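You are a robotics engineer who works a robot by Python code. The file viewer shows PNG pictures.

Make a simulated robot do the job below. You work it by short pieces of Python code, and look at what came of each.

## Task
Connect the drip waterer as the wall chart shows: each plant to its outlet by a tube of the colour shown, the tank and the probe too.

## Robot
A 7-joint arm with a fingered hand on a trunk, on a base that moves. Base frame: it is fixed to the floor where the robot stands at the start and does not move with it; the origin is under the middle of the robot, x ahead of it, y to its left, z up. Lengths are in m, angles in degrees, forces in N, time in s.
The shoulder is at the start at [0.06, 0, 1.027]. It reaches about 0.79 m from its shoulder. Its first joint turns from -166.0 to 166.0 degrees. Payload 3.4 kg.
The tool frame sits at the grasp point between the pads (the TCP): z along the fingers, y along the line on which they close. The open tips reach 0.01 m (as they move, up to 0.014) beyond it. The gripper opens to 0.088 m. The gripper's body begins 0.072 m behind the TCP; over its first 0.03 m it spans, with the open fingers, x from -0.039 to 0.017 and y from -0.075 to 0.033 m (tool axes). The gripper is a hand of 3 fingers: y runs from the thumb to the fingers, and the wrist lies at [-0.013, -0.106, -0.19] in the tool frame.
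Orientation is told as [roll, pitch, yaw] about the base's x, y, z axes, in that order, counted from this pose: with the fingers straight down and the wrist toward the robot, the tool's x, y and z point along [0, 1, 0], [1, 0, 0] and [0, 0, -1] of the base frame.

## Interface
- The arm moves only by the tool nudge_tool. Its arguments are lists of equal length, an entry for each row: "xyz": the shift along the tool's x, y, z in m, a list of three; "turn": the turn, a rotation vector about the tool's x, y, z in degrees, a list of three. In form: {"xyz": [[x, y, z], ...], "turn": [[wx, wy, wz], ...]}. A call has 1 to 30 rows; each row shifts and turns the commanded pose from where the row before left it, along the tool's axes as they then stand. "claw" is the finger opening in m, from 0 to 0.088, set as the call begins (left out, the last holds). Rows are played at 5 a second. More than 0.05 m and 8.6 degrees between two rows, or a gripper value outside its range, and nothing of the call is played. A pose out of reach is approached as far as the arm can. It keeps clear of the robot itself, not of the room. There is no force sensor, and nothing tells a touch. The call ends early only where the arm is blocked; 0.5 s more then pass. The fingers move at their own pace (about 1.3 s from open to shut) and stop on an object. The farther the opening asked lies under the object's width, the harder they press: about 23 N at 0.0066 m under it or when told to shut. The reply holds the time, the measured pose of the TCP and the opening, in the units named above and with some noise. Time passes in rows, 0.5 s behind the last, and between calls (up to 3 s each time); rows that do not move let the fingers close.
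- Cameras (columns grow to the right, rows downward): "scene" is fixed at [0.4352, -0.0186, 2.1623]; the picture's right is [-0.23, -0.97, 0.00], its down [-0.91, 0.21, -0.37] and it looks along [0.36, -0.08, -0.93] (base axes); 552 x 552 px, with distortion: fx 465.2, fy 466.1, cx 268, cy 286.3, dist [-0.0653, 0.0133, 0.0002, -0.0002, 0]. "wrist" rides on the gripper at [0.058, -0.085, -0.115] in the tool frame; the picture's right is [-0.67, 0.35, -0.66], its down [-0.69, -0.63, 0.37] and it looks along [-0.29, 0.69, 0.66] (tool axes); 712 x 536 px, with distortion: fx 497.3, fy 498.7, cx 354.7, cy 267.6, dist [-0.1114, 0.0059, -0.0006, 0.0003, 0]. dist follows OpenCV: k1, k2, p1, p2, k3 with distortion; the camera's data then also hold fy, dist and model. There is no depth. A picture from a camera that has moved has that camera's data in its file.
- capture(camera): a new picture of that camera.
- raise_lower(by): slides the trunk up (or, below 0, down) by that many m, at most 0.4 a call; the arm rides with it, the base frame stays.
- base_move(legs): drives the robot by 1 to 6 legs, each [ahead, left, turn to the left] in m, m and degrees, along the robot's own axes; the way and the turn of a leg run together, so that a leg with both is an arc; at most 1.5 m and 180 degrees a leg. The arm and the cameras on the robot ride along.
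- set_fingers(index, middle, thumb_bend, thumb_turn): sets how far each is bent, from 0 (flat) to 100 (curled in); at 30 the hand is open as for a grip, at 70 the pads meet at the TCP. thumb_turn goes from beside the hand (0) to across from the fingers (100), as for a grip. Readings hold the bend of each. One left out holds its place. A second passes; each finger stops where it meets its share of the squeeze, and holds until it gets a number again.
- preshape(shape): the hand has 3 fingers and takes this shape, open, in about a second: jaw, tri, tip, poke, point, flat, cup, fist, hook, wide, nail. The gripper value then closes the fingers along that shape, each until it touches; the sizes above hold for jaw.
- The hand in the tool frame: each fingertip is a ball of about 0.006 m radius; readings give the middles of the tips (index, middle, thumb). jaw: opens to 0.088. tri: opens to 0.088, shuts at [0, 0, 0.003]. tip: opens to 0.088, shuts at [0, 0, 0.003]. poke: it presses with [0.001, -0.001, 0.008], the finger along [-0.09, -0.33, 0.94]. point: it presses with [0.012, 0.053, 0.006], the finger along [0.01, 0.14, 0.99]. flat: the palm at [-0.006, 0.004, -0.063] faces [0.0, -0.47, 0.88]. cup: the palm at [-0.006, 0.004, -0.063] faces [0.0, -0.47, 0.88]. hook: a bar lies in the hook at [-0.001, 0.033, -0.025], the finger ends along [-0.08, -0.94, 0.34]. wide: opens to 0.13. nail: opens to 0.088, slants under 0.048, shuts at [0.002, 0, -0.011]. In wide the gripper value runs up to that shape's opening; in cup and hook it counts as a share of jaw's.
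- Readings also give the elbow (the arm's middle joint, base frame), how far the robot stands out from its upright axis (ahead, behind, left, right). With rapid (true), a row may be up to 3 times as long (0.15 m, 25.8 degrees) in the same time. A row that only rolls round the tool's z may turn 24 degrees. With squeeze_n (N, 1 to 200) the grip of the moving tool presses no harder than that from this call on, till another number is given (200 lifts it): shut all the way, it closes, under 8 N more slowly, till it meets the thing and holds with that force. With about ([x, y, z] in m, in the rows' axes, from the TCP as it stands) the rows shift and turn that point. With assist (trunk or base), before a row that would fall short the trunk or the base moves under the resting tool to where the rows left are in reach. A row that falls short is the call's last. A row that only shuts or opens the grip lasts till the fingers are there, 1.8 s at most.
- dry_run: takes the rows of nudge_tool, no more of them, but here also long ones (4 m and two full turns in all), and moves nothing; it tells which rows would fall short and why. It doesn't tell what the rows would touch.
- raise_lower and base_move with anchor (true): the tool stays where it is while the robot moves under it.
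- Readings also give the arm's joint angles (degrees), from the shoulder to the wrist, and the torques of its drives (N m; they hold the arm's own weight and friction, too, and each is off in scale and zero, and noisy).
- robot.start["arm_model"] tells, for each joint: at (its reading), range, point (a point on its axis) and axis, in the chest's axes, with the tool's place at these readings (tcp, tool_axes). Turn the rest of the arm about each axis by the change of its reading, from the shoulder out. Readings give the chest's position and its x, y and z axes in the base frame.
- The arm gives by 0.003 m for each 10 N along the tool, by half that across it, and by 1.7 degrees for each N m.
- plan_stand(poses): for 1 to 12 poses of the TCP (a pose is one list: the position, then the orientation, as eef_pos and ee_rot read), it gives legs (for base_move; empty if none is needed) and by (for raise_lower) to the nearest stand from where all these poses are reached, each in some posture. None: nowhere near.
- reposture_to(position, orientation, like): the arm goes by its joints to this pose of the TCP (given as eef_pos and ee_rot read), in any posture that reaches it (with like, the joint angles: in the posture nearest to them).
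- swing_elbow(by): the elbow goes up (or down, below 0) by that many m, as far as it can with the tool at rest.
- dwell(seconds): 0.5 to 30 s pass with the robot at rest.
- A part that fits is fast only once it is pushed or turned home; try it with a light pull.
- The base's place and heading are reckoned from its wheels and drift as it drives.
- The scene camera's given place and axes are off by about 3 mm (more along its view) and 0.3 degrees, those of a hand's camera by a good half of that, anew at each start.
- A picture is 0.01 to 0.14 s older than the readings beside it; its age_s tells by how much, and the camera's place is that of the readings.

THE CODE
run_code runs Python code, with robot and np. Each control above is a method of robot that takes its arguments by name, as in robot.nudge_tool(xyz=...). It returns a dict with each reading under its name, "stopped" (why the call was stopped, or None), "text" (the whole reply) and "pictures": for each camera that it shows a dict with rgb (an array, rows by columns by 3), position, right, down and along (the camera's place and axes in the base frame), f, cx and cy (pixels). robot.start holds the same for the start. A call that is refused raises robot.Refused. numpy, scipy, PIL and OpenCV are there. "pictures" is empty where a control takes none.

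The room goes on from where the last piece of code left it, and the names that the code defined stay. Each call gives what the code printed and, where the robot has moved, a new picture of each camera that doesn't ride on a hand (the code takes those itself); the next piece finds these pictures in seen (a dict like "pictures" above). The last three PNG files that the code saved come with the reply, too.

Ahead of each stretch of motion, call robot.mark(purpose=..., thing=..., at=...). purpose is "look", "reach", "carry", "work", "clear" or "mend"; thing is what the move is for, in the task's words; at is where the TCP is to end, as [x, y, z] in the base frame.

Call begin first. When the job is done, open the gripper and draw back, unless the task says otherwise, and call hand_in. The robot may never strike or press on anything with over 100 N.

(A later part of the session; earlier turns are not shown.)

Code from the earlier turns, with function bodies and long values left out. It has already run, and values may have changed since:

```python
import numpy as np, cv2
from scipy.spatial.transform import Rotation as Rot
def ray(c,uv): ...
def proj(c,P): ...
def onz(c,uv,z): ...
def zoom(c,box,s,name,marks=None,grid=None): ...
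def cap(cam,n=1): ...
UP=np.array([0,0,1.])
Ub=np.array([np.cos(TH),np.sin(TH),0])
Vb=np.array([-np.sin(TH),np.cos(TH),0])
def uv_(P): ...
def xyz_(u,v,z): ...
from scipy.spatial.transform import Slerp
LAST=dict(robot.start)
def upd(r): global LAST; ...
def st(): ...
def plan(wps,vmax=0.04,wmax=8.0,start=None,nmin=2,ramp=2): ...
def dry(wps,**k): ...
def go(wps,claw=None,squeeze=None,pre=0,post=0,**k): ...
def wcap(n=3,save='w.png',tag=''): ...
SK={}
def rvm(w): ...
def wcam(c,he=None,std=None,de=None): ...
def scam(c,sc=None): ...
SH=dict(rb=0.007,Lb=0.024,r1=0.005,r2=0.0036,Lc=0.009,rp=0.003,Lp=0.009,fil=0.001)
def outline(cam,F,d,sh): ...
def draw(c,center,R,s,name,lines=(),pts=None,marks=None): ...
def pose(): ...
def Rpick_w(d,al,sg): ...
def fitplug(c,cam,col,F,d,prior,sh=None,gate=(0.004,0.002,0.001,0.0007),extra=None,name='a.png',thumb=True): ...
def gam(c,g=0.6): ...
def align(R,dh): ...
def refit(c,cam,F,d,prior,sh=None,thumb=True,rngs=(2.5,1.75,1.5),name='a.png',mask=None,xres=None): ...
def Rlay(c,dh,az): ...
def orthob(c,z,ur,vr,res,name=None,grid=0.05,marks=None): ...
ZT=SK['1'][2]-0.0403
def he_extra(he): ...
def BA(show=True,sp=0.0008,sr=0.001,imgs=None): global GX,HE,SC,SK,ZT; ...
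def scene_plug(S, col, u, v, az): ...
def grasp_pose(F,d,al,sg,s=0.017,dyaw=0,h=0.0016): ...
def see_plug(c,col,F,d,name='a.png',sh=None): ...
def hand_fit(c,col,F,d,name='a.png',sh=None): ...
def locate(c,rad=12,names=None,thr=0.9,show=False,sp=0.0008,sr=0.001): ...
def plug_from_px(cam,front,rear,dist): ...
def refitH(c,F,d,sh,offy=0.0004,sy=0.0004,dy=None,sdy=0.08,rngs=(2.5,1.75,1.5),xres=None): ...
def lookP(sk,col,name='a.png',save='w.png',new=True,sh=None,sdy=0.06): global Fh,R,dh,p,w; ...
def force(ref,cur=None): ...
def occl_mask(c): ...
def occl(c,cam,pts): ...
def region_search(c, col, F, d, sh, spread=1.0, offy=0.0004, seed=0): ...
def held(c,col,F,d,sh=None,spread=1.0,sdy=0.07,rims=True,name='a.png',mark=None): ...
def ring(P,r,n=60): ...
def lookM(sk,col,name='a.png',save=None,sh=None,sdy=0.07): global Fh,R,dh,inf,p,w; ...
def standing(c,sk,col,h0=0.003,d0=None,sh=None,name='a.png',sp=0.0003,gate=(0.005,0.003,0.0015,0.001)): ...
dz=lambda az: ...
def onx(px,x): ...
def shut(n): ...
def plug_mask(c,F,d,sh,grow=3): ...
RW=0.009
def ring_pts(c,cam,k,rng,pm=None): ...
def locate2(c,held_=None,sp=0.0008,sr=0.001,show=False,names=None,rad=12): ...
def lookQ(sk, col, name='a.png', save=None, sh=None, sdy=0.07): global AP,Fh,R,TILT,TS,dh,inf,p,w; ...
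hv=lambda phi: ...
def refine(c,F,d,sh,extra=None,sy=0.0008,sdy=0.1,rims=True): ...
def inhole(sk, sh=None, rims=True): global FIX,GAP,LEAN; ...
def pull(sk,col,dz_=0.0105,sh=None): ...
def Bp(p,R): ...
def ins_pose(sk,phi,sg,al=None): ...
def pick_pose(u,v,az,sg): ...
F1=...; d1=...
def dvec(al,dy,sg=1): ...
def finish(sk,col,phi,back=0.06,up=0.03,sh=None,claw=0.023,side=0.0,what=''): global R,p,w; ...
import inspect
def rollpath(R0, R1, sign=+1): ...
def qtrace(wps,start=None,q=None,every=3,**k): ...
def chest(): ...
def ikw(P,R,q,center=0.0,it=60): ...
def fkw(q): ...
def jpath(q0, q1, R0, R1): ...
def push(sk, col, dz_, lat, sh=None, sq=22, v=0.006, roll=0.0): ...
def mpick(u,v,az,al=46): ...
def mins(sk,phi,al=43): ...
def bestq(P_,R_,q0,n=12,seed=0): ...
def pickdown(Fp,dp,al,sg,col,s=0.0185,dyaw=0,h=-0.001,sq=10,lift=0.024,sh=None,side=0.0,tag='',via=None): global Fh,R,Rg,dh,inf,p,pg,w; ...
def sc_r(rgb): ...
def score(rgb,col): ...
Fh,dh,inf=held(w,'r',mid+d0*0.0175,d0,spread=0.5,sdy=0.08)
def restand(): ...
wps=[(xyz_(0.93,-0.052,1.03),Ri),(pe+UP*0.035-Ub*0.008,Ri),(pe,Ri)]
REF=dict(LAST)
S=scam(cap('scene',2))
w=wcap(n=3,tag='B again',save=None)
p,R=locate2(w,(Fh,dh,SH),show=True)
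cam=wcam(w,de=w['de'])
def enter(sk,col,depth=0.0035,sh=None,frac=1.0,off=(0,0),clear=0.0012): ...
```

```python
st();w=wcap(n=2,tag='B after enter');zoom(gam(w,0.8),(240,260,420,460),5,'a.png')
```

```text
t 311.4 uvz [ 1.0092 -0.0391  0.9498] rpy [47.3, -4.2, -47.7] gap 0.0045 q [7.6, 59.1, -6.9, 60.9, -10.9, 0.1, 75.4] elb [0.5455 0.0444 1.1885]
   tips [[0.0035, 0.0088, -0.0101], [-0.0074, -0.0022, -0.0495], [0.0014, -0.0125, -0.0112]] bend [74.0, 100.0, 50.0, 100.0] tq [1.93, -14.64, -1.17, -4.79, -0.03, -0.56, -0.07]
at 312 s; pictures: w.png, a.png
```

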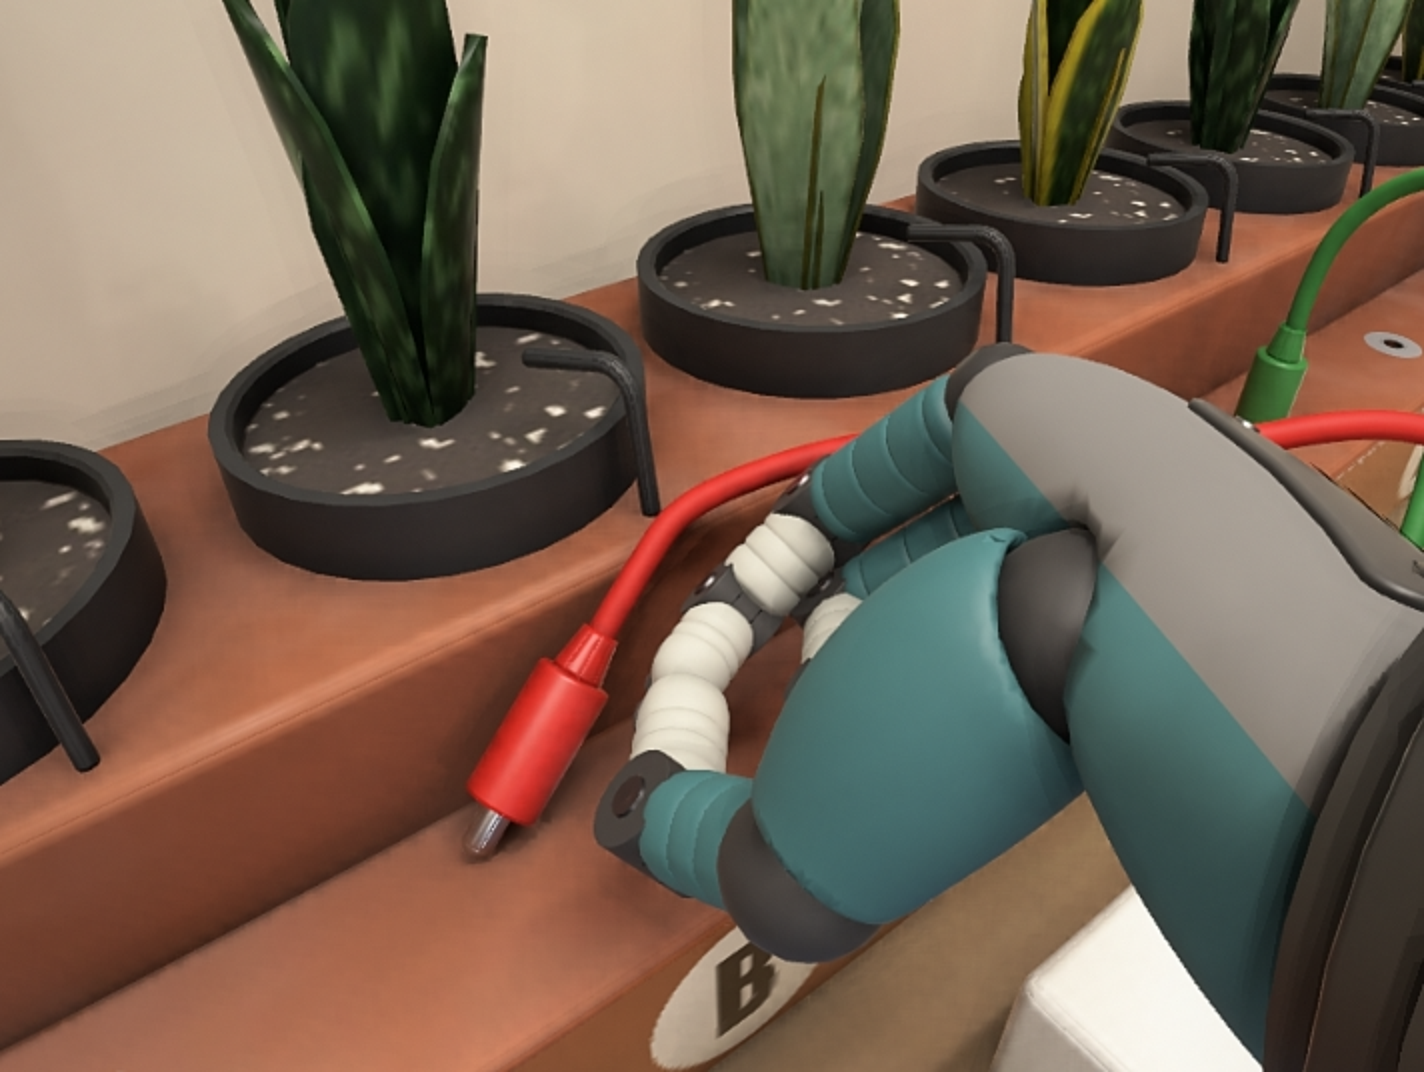

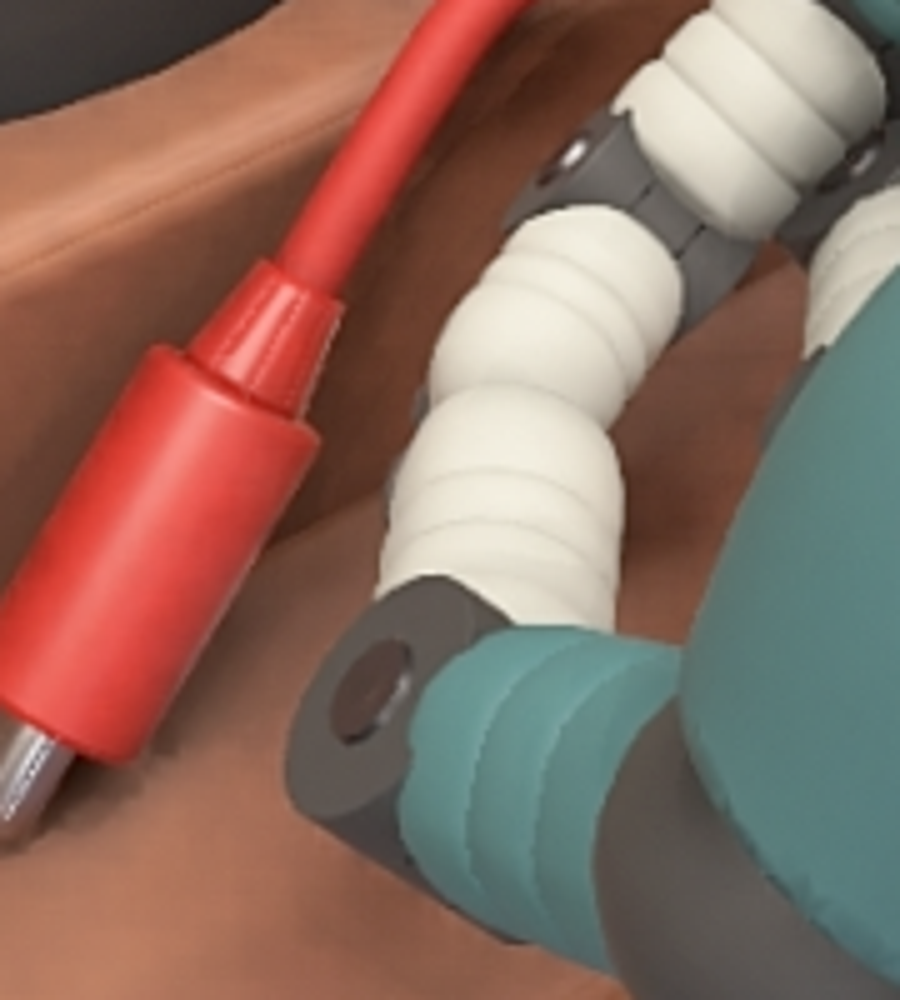

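```python
r=upd(robot.nudge_tool(xyz=[[0,0,0]],turn=[[0,0,0]])) if False else None
p,R=locate(w,show=True);cam=wcam(w,de=w['de'])
tip=onz(cam,np.array([240,425.]),SK['B'][2]+0.002);print('pin tip',uv_(tip))
rr=ray(cam,np.array([287,338.]));rr=rr.reshape(-1,3)[0]
o=cam['position'];b_=(tip-o)@rr;disc=b_**2-((tip-o)@(tip-o)-0.031**2)
for t in (b_-np.sqrt(disc),b_+np.sqrt(disc)):
    rear=o+rr*t;d=(tip-rear)/0.031;print(uv_(rear),uv_(d))
pri=lambda F,d:np.array([((F+d*0.0065)[2]-SK['B'][2]-0.0028)/0.001])
rear=o+rr*(b_-np.sqrt(disc));d=(tip-rear)/0.031
F1,d1,inf=refit(w,cam,tip-d*0.0075,d,pri,rngs=(4,2.5,1.5),name='a.png')
print('F',uv_(F1),'d',uv_(d1),'rear',uv_(F1-d1*0.0243),inf['n'],inf['med'],'tcp',uv_(p))
S=scam(cap('scene',4));orthob(S,0.94,(0.7,1.1),(-0.35,0.2),0.0005,'o.png')
```

```text
B [ -2.9 -13.2] 0.41 62  | C [ -2.5 -10.4] 0.38 37  | E [1.6 2.7] 0.98 126 ok | IN [-12.5 -13.2] 0.26 4  | 
de [ 1.25  0.14  0.95 -0.41 -0.44  0.59] ['E'] res [-0.1 -0.1]
pin tip [ 1.0161 -0.0052  0.9321]
code177:6: RuntimeWarning: invalid value encountered in sqrt
  for t in (b_-np.sqrt(disc),b_+np.sqrt(disc)):
[nan nan nan] [nan nan nan]
[nan nan nan] [nan nan nan]
code177:9: RuntimeWarning: invalid value encountered in sqrt
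  rear=o+rr*(b_-np.sqrt(disc));d=(tip-rear)/0.031
Traceback (most recent call last):
  File "code177", line 10, in <module>
    F1,d1,inf=refit(w,cam,tip-d*0.0075,d,pri,rngs=(4,2.5,1.5),name='a.png')
              ~~~~~^^^^^^^^^^^^^^^^^^^^^^^^^^^^^^^^^^^^^^^^^^^^^^^^^^^^^^^^
  File "code28", line 27, in refit
    P,N=sil_points(cam,F,d,sh);E_,b,ok=edges(c,P,N,rng)
        ~~~~~~~~~~^^^^^^^^^^^^
  File "code28", line 7, in sil_points
    ss=np.arange(0,S[-1],stp);f=lambda s_:np.c_[np.interp(s_%S[-1],S,poly[:,0]),np.interp(s_%S[-1],S,poly[:,1])]
ValueError: arange: cannot compute length
at 312 s; pictures: none, as the robot has not moved
```

```python
rear=o+rr*b_;d=(tip-rear);print(np.linalg.norm(d));d/=np.linalg.norm(d)
pri=lambda F,d:np.array([((F+d*0.0065)[2]-SK['B'][2]-0.0028)/0.003])
F1,d1,_=fitplug(w,cam,'r',rear+d*0.0243,d,pri,gate=(0.005,0.003,0.0015,0.001),name=None)
F1,d1,inf=refit(w,cam,F1,d1,pri,rngs=(2.5,1.5),name='a.png')
print('F',uv_(F1),'d',uv_(d1),'rear',uv_(F1-d1*0.0243),'tip',uv_(F1+d1*0.009),inf['n'],inf['med'],inf['sd'],'tcp',uv_(p))
S=scam(cap('scene',4));orthob(S,0.94,(0.7,1.1),(-0.35,0.2),0.0005,'o.png')
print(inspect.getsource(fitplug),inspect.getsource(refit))
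```

```text
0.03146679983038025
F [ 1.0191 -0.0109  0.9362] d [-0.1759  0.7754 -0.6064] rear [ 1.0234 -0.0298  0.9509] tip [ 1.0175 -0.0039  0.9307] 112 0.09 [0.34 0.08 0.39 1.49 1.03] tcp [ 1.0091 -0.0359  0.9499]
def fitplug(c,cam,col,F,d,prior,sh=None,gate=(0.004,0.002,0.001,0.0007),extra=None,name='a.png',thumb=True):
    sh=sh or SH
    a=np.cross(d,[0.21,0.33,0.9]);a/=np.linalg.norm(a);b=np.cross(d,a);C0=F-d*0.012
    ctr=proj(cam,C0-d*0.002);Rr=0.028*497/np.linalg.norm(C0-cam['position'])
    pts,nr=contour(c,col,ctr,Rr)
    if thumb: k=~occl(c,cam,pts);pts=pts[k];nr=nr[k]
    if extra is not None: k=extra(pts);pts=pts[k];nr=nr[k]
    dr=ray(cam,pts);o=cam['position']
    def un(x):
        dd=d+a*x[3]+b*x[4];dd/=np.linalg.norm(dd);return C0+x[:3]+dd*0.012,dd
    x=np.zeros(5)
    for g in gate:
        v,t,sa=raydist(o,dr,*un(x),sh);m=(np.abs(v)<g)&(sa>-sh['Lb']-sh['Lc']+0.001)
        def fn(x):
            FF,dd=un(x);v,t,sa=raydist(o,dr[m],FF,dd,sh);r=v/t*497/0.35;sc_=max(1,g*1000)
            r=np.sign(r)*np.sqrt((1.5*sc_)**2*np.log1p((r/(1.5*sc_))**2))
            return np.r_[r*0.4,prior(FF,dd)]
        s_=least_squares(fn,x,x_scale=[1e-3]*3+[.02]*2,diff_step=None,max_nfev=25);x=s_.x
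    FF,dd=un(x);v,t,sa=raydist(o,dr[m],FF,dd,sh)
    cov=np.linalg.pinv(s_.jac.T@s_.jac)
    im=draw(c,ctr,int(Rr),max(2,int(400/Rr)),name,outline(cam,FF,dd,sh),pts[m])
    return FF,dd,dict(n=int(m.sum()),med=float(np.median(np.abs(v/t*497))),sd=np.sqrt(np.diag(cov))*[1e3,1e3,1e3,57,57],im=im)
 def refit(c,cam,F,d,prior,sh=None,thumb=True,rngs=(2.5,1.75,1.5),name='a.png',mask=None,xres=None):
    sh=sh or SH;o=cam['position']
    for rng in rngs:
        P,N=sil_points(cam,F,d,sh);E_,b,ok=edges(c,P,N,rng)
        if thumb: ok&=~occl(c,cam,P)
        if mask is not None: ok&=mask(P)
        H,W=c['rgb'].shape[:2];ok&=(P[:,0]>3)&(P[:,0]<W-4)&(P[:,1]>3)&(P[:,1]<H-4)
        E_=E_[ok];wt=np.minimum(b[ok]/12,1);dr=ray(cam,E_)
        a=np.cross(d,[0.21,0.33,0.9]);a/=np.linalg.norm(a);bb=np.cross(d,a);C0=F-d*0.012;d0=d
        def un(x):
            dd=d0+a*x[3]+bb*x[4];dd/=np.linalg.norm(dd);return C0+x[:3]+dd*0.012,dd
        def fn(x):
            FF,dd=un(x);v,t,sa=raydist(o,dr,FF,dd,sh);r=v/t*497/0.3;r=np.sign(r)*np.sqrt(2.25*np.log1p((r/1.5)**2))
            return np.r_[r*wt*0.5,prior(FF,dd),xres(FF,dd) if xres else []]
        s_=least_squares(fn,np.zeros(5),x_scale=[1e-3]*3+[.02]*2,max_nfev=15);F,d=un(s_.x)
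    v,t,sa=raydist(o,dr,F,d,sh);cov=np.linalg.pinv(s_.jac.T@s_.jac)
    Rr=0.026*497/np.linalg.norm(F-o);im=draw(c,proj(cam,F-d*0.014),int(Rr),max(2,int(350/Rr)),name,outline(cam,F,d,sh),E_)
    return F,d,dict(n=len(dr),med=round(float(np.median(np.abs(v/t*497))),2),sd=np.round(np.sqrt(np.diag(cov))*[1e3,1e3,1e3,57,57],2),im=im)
at 312 s; pictures: a.png, o.png
```

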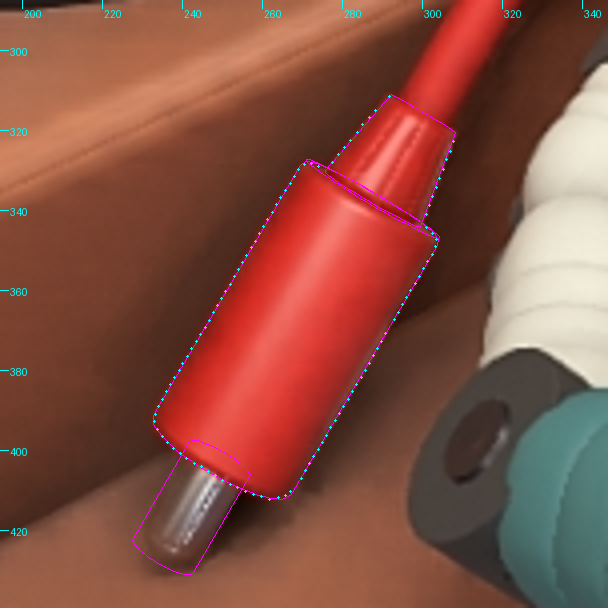

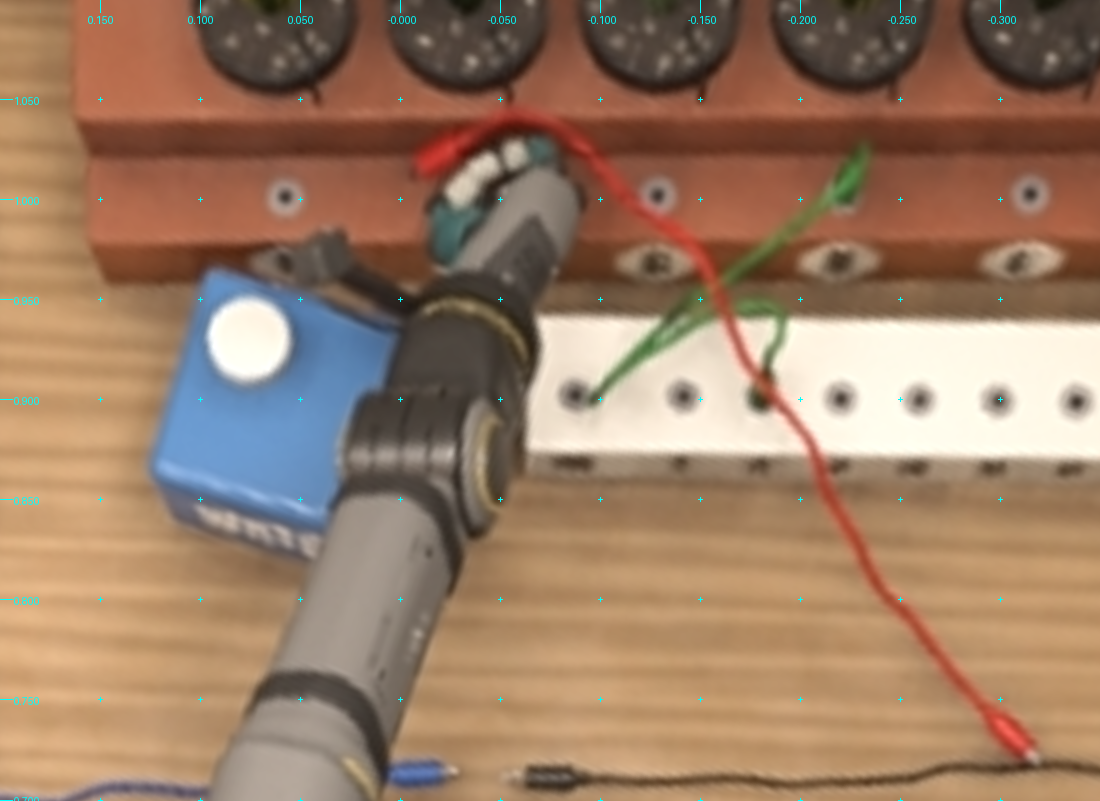

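```python
Fp,dp=scene_plug(S,'r',0.755,-0.302,-143)
pg,Rg=grasp_pose(Fp,dp,47,-1,s=0.0185,h=-0.001,dyaw=-6);ph=pg+UP*0.04-dp*0.02
q0=np.array(LAST['joint angles']);q1=bestq(ph,Rg,q0)
f=jpath(q0,q1,R,Rg)
wps=[(xyz_(0.965,-0.038,0.985),R),(xyz_(0.885,-0.085,1.045),f(0.2)),(xyz_(0.805,-0.215,1.02),f(0.7)),(ph,Rg)]
r=dry(wps,start=(p,R));qtrace(wps,start=(p,R))
```

```text
plug [ 0.7467 -0.3142  0.8862] az -136
97 50 [  7  67 -36  55 -30  51  34]
97 50 [  7  68 -36  55 -29  51  34]
99 46 [  2  72 -49  55 -14  49  27]
99 52 [ 10  66 -29  55 -37  53  37]
16 rows: every row is in reach
fingertips at the last pose, as now bent (base frame): [[0.806, -0.166, 0.923], [0.817, -0.149, 0.957], [0.8, -0.161, 0.926]]
0 [ 0.997 -0.036  0.96 ] [  7  55  -8  67 -11  -2  76] 0.0 cam [0.908 0.018 1.074]
3 [ 0.916 -0.059  1.027] [  7  32  -9  88 -16   6  70] 0.1 cam [0.843 0.01  1.144]
6 [ 0.856 -0.12   1.043] [ 10  27 -10  86 -25  25  58] 0.0 cam [ 0.819 -0.022  1.156]
9 [ 0.821 -0.185  1.029] [ 10  34 -14  76 -33  40  48] 0.0 cam [ 0.819 -0.062  1.123]
12 [ 0.783 -0.255  0.986] [ 11  48 -19  66 -41  50  41] 0.0 cam [ 0.813 -0.116  1.047]
15 [ 0.758 -0.302  0.919] [ 13  64 -22  55 -45  55  40] 0.0 cam [ 0.804 -0.159  0.955]
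at 312 s; pictures: scene
```

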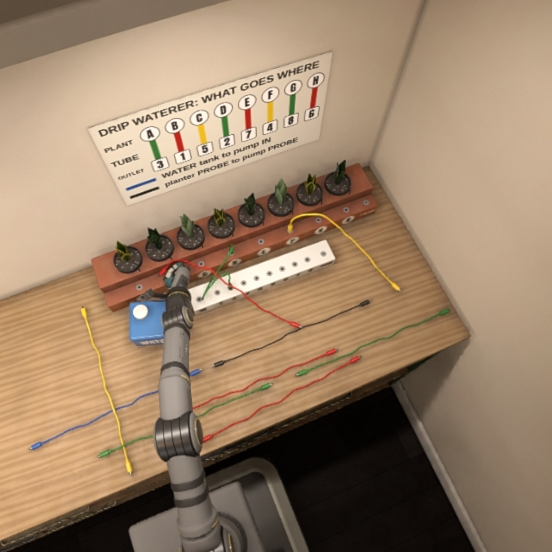

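```python
ph=pg+UP*0.04-dp*0.035
wps[-1]=(ph,Rg);wps[2]=(xyz_(0.812,-0.205,1.02),f(0.7))
robot.mark(purpose='mend',thing='red tube for B-1, other plug',at=list(map(float,pg)))
go(wps,start=(p,R),claw=0.023);st()
w=wcap(n=2,tag='R1R hover');p,R=locate(w,show=True)
S=scam(cap('scene',4));orthob(S,0.90,(0.62,1.1),(-0.45,0.2),0.0005,'o.png')
Fp,dp=see_plug(w,'r',Fp,dp)
```

```text
t 316.0 uvz [ 0.7685 -0.2948  0.9191] rpy [-46.9, 0.0, -42.5] gap 0.0227 q [13.7, 66.2, -20.2, 50.9, -45.0, 57.1, 39.0] elb [0.5471 0.0105 1.1557]
   tips [[0.0021, 0.0174, -0.0093], [-0.0063, -0.0039, -0.0399], [0.0024, -0.0183, -0.0106]] bend [70.0, 93.0, 50.0, 100.0] tq [1.38, -13.66, -2.46, -4.72, -0.5, 0.16, 0.01]
H [11.1 -1.8] 0.96 8  | 7 [0.1 0.6] 0.95 113 ok | 8 [-0.1  0.7] 0.94 101 ok | pr [ 0.2 -0.5] 0.77 110  | 
de [ 0.23  0.08 -0.1  -0.02 -0.    0.2 ] ['7', '8'] res [-0.1  0.1  0.1 -0.1]
seen [ 0.7449 -0.3183  0.8856] az -133.9 el -0.4 moved [-1.3 -4.5 -0.7] h 5.8 82 0.17
at 316 s; pictures: scene, w.png, o.png, a.png
```

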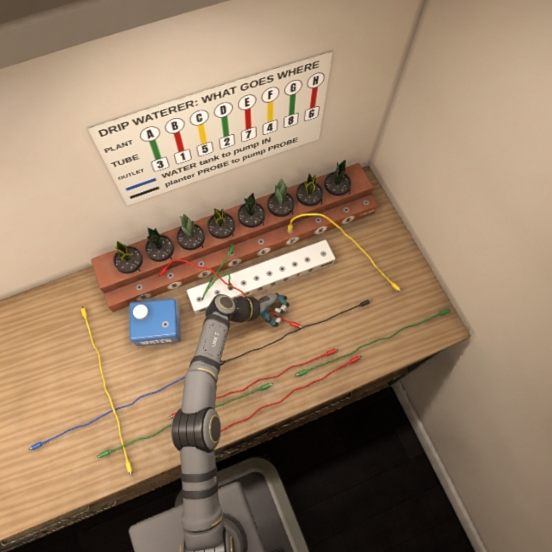

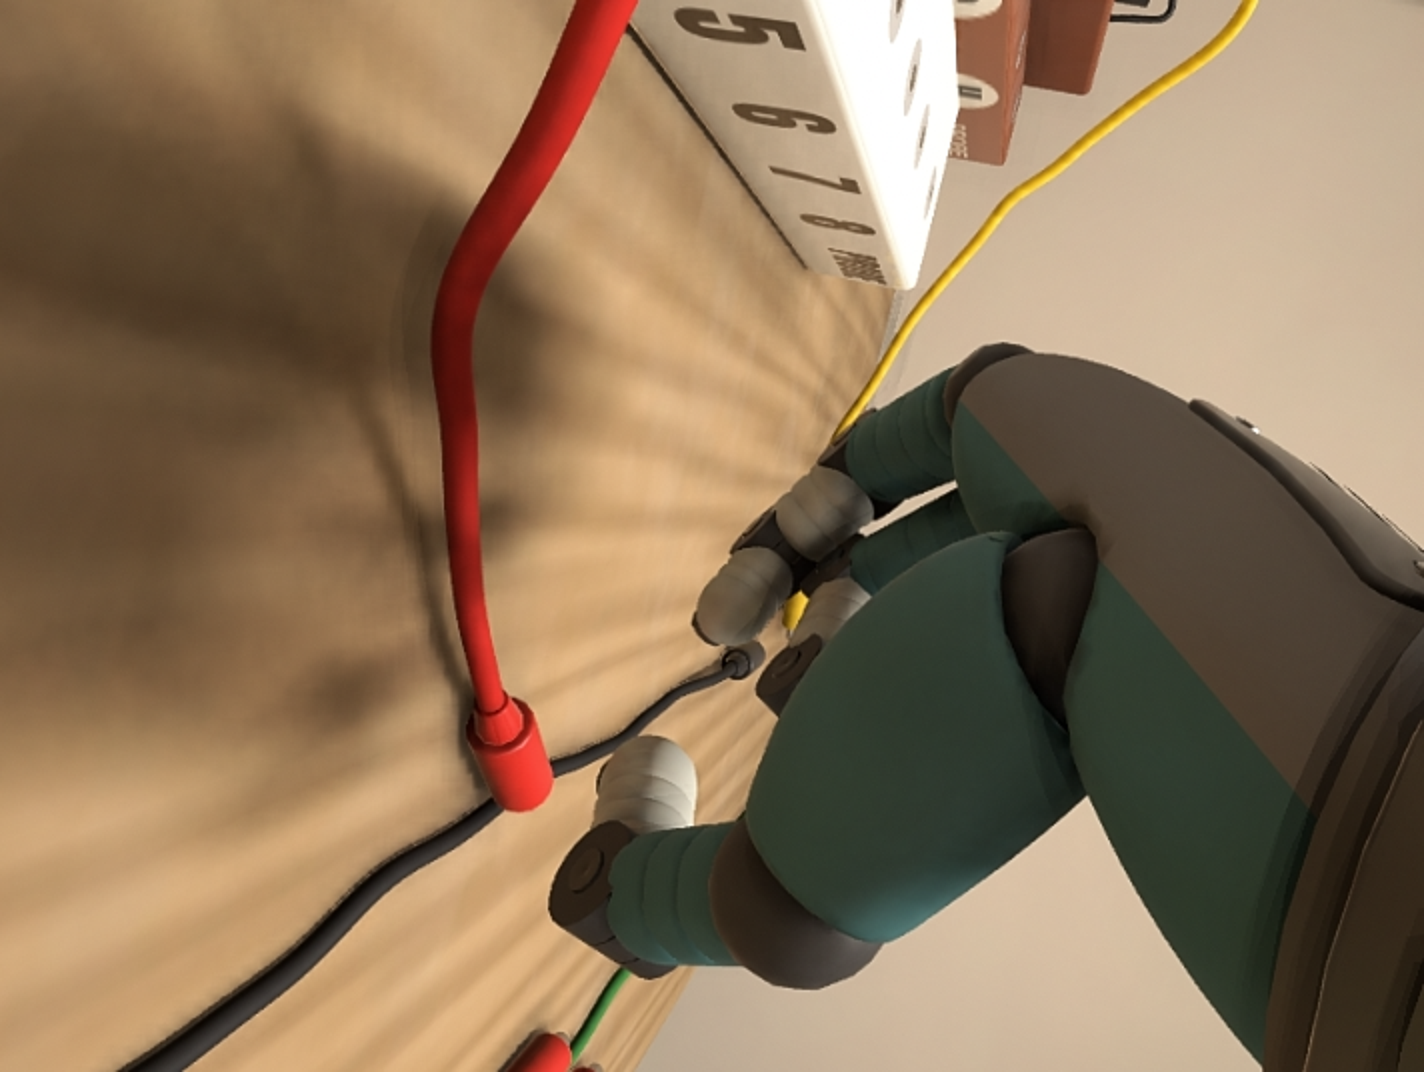

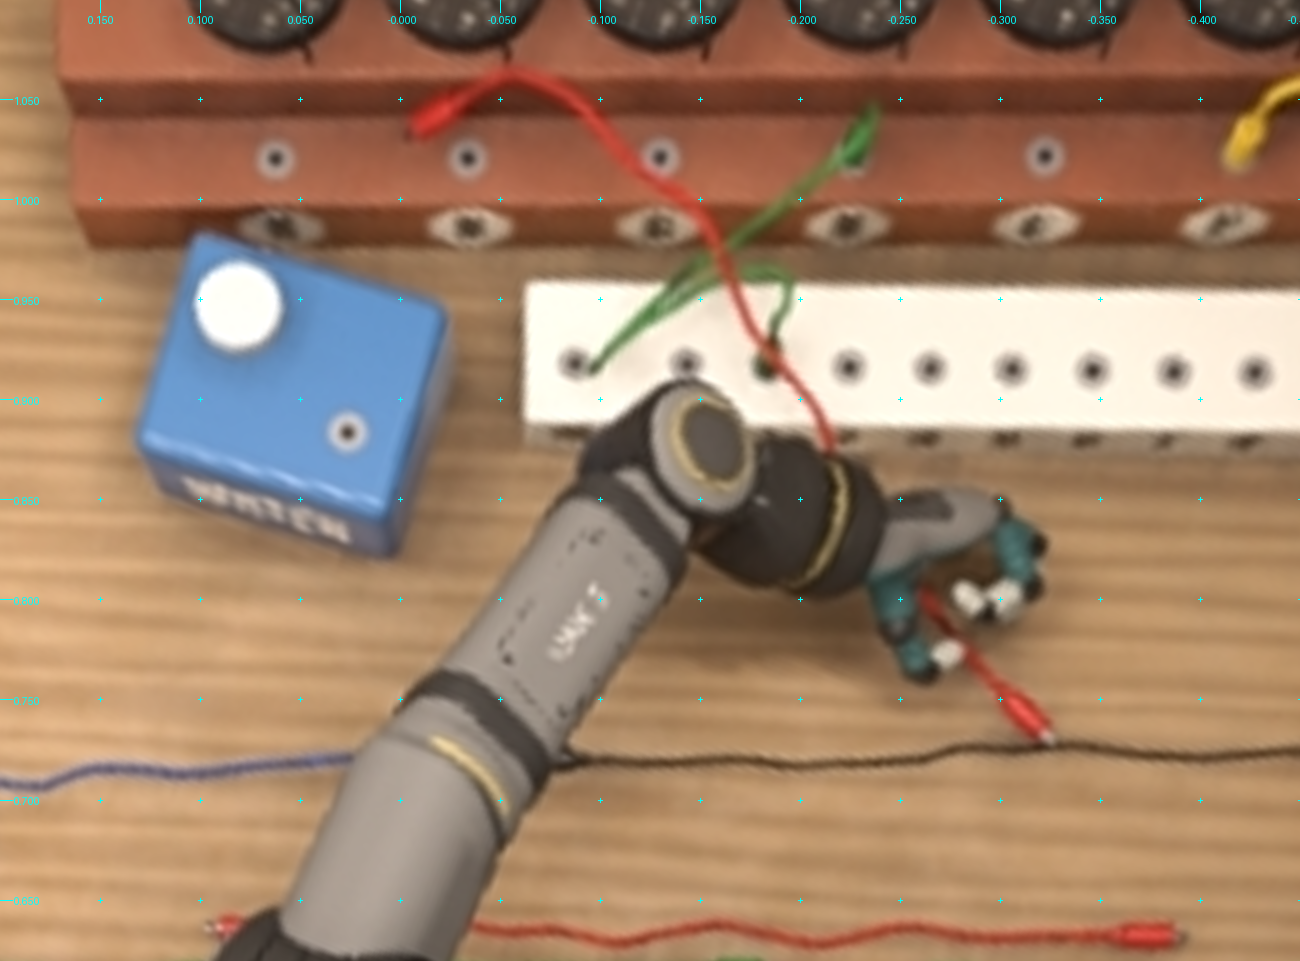

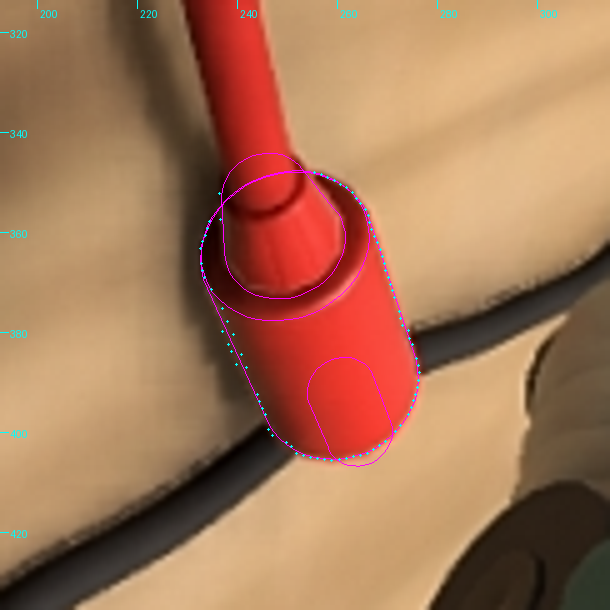

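```python
def pickdown(Fp,dp,al,sg,col,s=0.0185,dyaw=0,h=-0.0015,sq=10,lift=0.024,sh=None,side=0.0,tag='',via=None,vmax=0.012):
    global w,p,R,Fh,dh,inf,pg,Rg
    pg,Rg=grasp_pose(Fp,dp,al,sg,s=s,dyaw=dyaw,h=h);ref=dict(LAST);y=Rg[:,1];dd=dp-UP*dp[2]
    via=via or [(0.0,0.010)]
    wps=[(pg+y*v[0]+UP*v[1]-dd*(v[2] if len(v)>2 else 0),Rg) for v in via]+[(pg+y*side,Rg)];pg=pg+y*side
    r=robot.dry_run(**dict(zip(('xyz','turn'),plan(wps,start=(p,R),vmax=vmax)[:2])))
    if 'every row' not in r['text']: print(r['text']);return
    go(wps,start=(p,R),vmax=vmax);f1=force(ref)
    w=wcap(n=1,tag=tag+' down',save=None);globals()['WD']=w
    shut(sq);print('down force',f1,'closed',force(ref),'gap',LAST['finger_gap'])
    p0,R0=pose();go([(p0+UP*lift,R0)],vmax=0.012);st()
    w=wcap(n=1,tag=tag+' lifted');p,R=locate(w)
    a=np.radians(al);d0=np.array([sg*np.cos(a),0,np.sin(a)]);mid=(w['tips'][0]+w['tips'][2])/2
    Fh,dh,inf=held(w,col,mid+d0*s,d0,sh=sh,spread=0.9,sdy=0.12,rims=True)
    print('F',Fh,'d',dh)
src=inspect.getsource(held).replace("pts={k:v[~occl(c,tc,v)] for k,v in pts.items() if len(v)>5}","pts={k:v[~occl(c,tc,v)] for k,v in pts.items() if len(v)>5};pts={k:v for k,v in pts.items() if len(v)>2}")
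exec(src)
src=inspect.getsource(refine).replace("for k,v in pts.items() if len(v)>5}","for k,v in pts.items() if len(v)>5};pts={k:v for k,v in pts.items() if len(v)>2}")
exec(src)
pickdown(Fp,dp,48,-1,'r',s=0.018,dyaw=-5,h=-0.002,via=[(0,0.014,0.030),(0,0.004,0.026),(0,0.003,0.004)],tag='R1R')
```

```text
down force [-1.9 -1.1 -5. ] closed [-1.9  1.6 -6.5] gap 0.0126
t 320.5 uvz [ 0.74   -0.3232  0.9013] rpy [-48.0, -0.2, -39.4] gap 0.0084 q [14.0, 63.4, -23.8, 62.1, -48.5, 46.2, 42.3] elb [0.5423 0.0086 1.1686]
   tips [[0.0038, 0.0089, -0.0098], [-0.0065, -0.0027, -0.0472], [0.0022, -0.0119, -0.0117]] bend [74.0, 99.0, 50.0, 100.0] tq [1.1, -14.19, -2.69, -4.64, -0.35, 0.24, -0.03]
held al 47.9 dy 0.005 (region -0.033) s -16.0 out 0.2 n 54 med 0.10 dl -0.09 {'rim': (12, -0.08), 'base': (13, 0.41), 'top': (13, -0.02)} thumb x 2.2
F [-0.0076 -0.001   0.0012] d [-0.671   0.0046  0.7414]
at 321 s; pictures: scene, w.png, a.png
```

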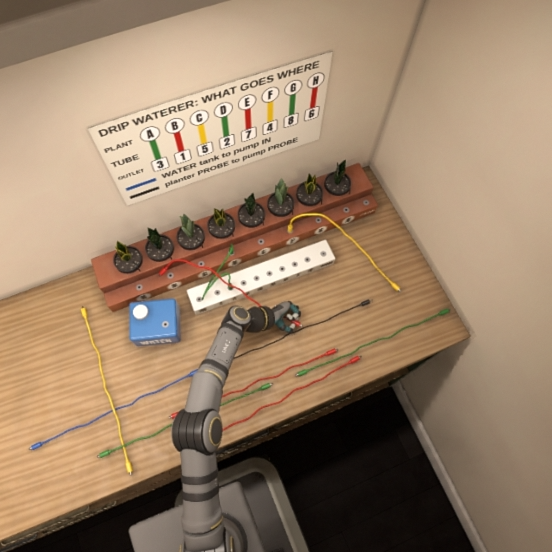

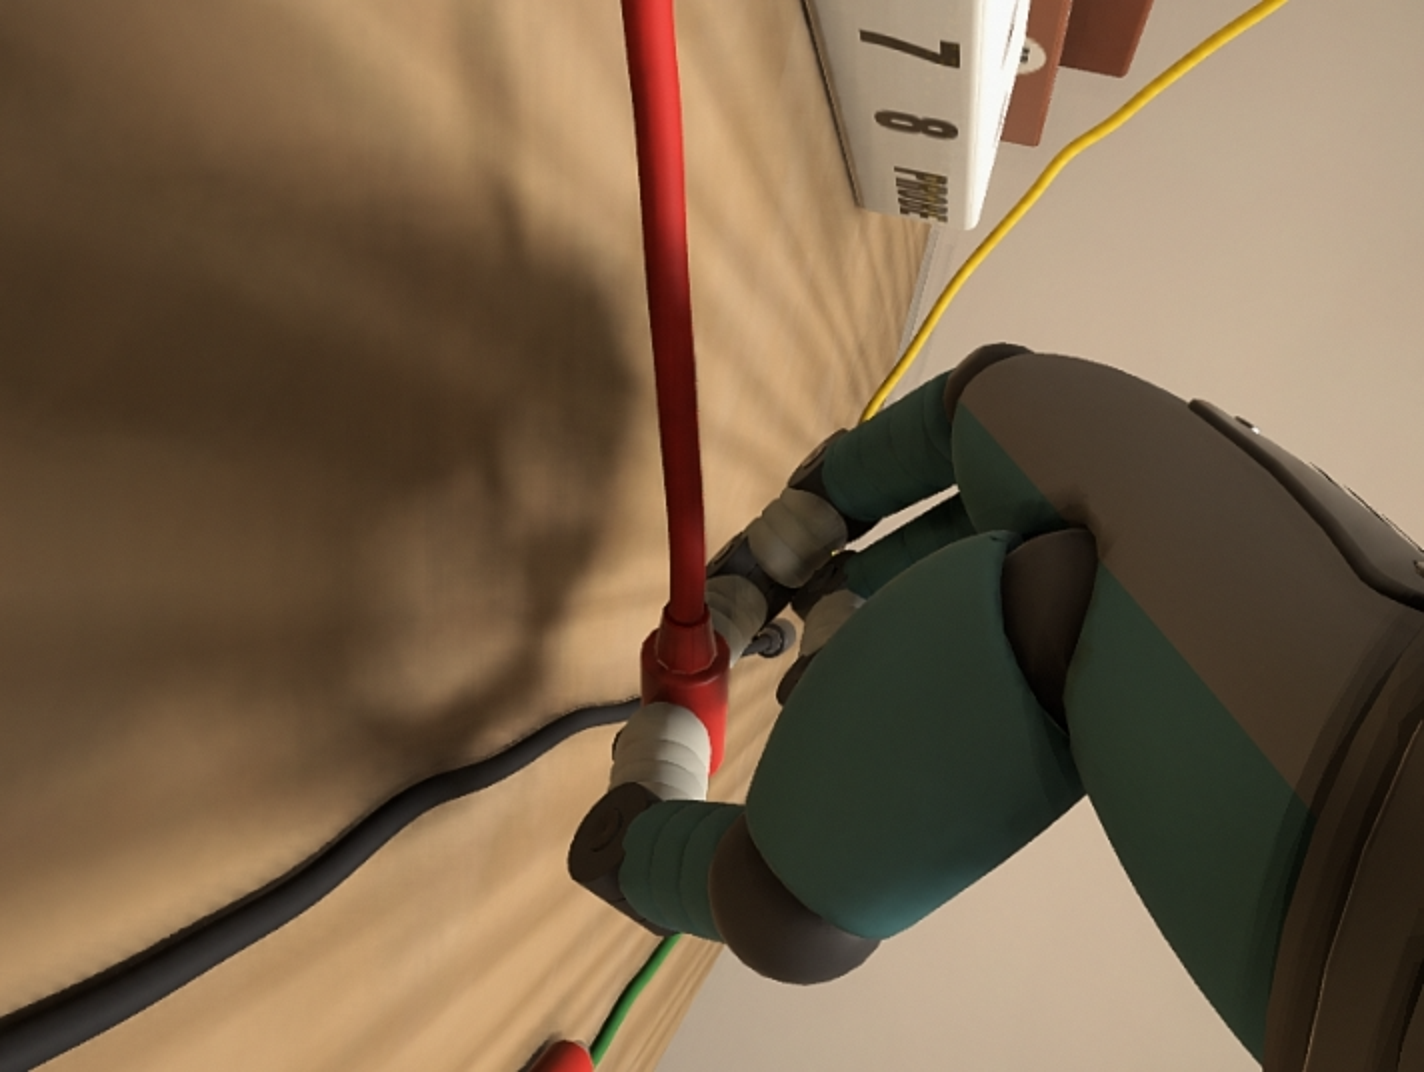

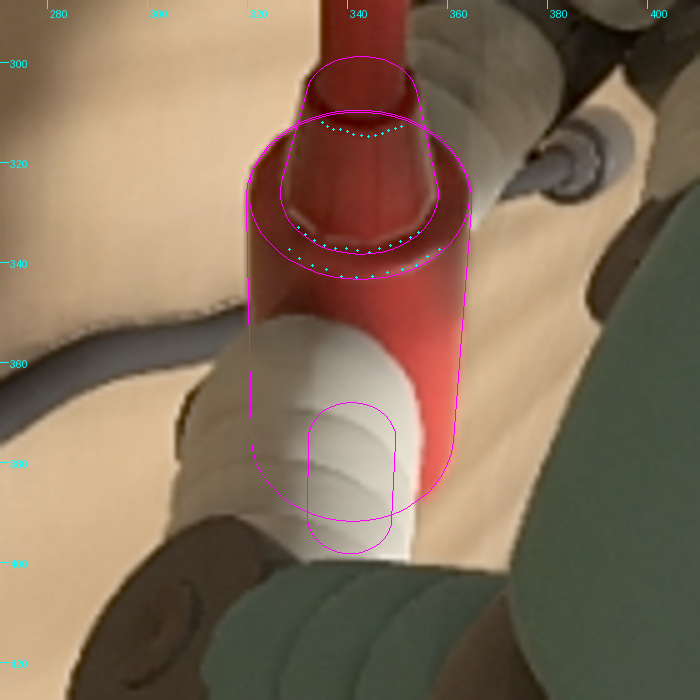

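```python
def Rup(az,pitch):
    d=dz(az);R0=Rpick_w(d,48,-1);return rvm(np.cross(d,UP)*np.radians(pitch))@R0
p,R=pose()
wps=[(xyz_(0.775,-0.285,1.02),Rup(-132,3)),(xyz_(0.85,-0.18,1.20),Rup(-105,18)),(xyz_(0.915,-0.085,1.34),Rup(-72,36)),(xyz_(0.91,-0.075,1.42),Rup(-65,42)),(xyz_(0.84,-0.10,1.445),Rup(-65,42)),(xyz_(0.79,-0.25,1.42),Rup(-68,38)),(xyz_(0.785,-0.39,1.37),Rup(-70,35))]
r=dry(wps,start=(p,R),vmax=0.04);qtrace(wps,start=(p,R),vmax=0.04)
```

```text
27 rows: every row is in reach
fingertips at the last pose, as now bent (base frame): [[0.844, -0.242, 1.368], [0.816, -0.217, 1.383], [0.824, -0.25, 1.369]]
0 [ 0.744 -0.318  0.916] [ 13  61 -24  64 -49  47  41] 0.0 cam [ 0.78  -0.171  0.949]
3 [ 0.774 -0.286  1.018] [ 10  50 -22  62 -49  53  29] 0.1 cam [ 0.796 -0.135  1.046]
6 [ 0.814 -0.233  1.118] [  2  40 -21  64 -55  53  18] 0.0 cam [ 0.798 -0.08   1.127]
9 [ 0.856 -0.172  1.212] [ -3  35 -18  59 -59  51   3] 0.1 cam [ 0.8   -0.028  1.202]
12 [ 0.906 -0.104  1.297] [ -7  30 -15  57 -64  39  -9] 0.0 cam [0.804 0.006 1.26 ]
15 [ 0.912 -0.076  1.405] [  0  27  -5  46 -54  31 -37] 0.0 cam [ 0.788 -0.002  1.35 ]
18 [ 0.826 -0.119  1.444] [  9   7  -3  66 -44  24 -48] 0.0 cam [ 0.7   -0.049  1.387]
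21 [ 0.792 -0.232  1.424] [ 29   9   0  66  -3  18 -85] 0.1 cam [ 0.668 -0.155  1.373]
24 [ 0.786 -0.346  1.389] [  48   24    9   50   20   22 -109] 0.0 cam [ 0.664 -0.263  1.343]
26 [ 0.785 -0.39   1.37 ] [  51   34   10   39   21   26 -112] 0.0 cam [ 0.664 -0.305  1.326]
at 321 s; pictures: scene
```

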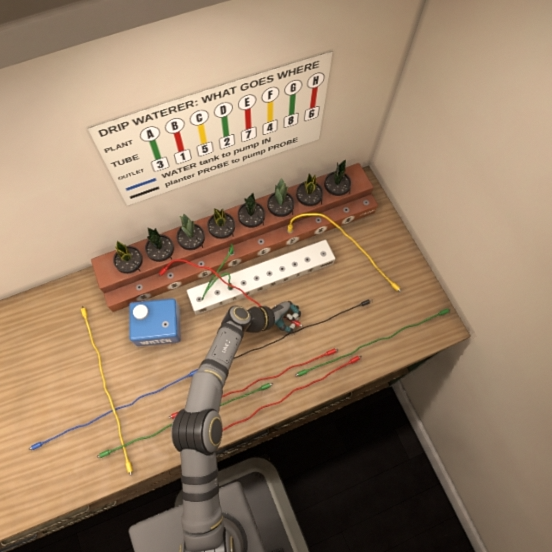

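```python
robot.mark(purpose='mend',thing='red tube for B-1, lifted off the ledge',at=list(map(float,wps[-1][0])))
go(wps,start=(p,R),vmax=0.036,claw=0.0,squeeze=15);st()
w=wcap(n=1,tag='R1R high');p,R=locate(w)
Fh,dh,inf=held(w,'r',Fh,dh,sdy=0.08,spread=0.8)
S=scam(cap('scene',2));zoom(S,(150,200,450,420),4,'o.png')
```

```text
t 328.0 uvz [ 0.7873 -0.3925  1.3691] rpy [-83.1, 0.0, 29.7] gap 0.0069 q [51.5, 36.3, 12.8, 35.1, 17.6, 27.0, -110.0] elb [ 0.4244 -0.0518  1.2712]
   tips [[0.0032, 0.0083, -0.0104], [-0.007, -0.0004, -0.0487], [0.0022, -0.0119, -0.0117]] bend [74.0, 100.0, 50.0, 100.0] tq [1.43, -12.18, 0.39, -5.03, 0.18, -0.78, -0.06]
held al 43.0 dy 0.005 (region 0.005) s -16.6 out 2.4 n 29 med 0.34 dl -0.06 {'rim': (8, -0.29), 'base': (13, 0.04)} thumb x 2.2
at 331 s; pictures: scene, w.png, a.png, o.png
```

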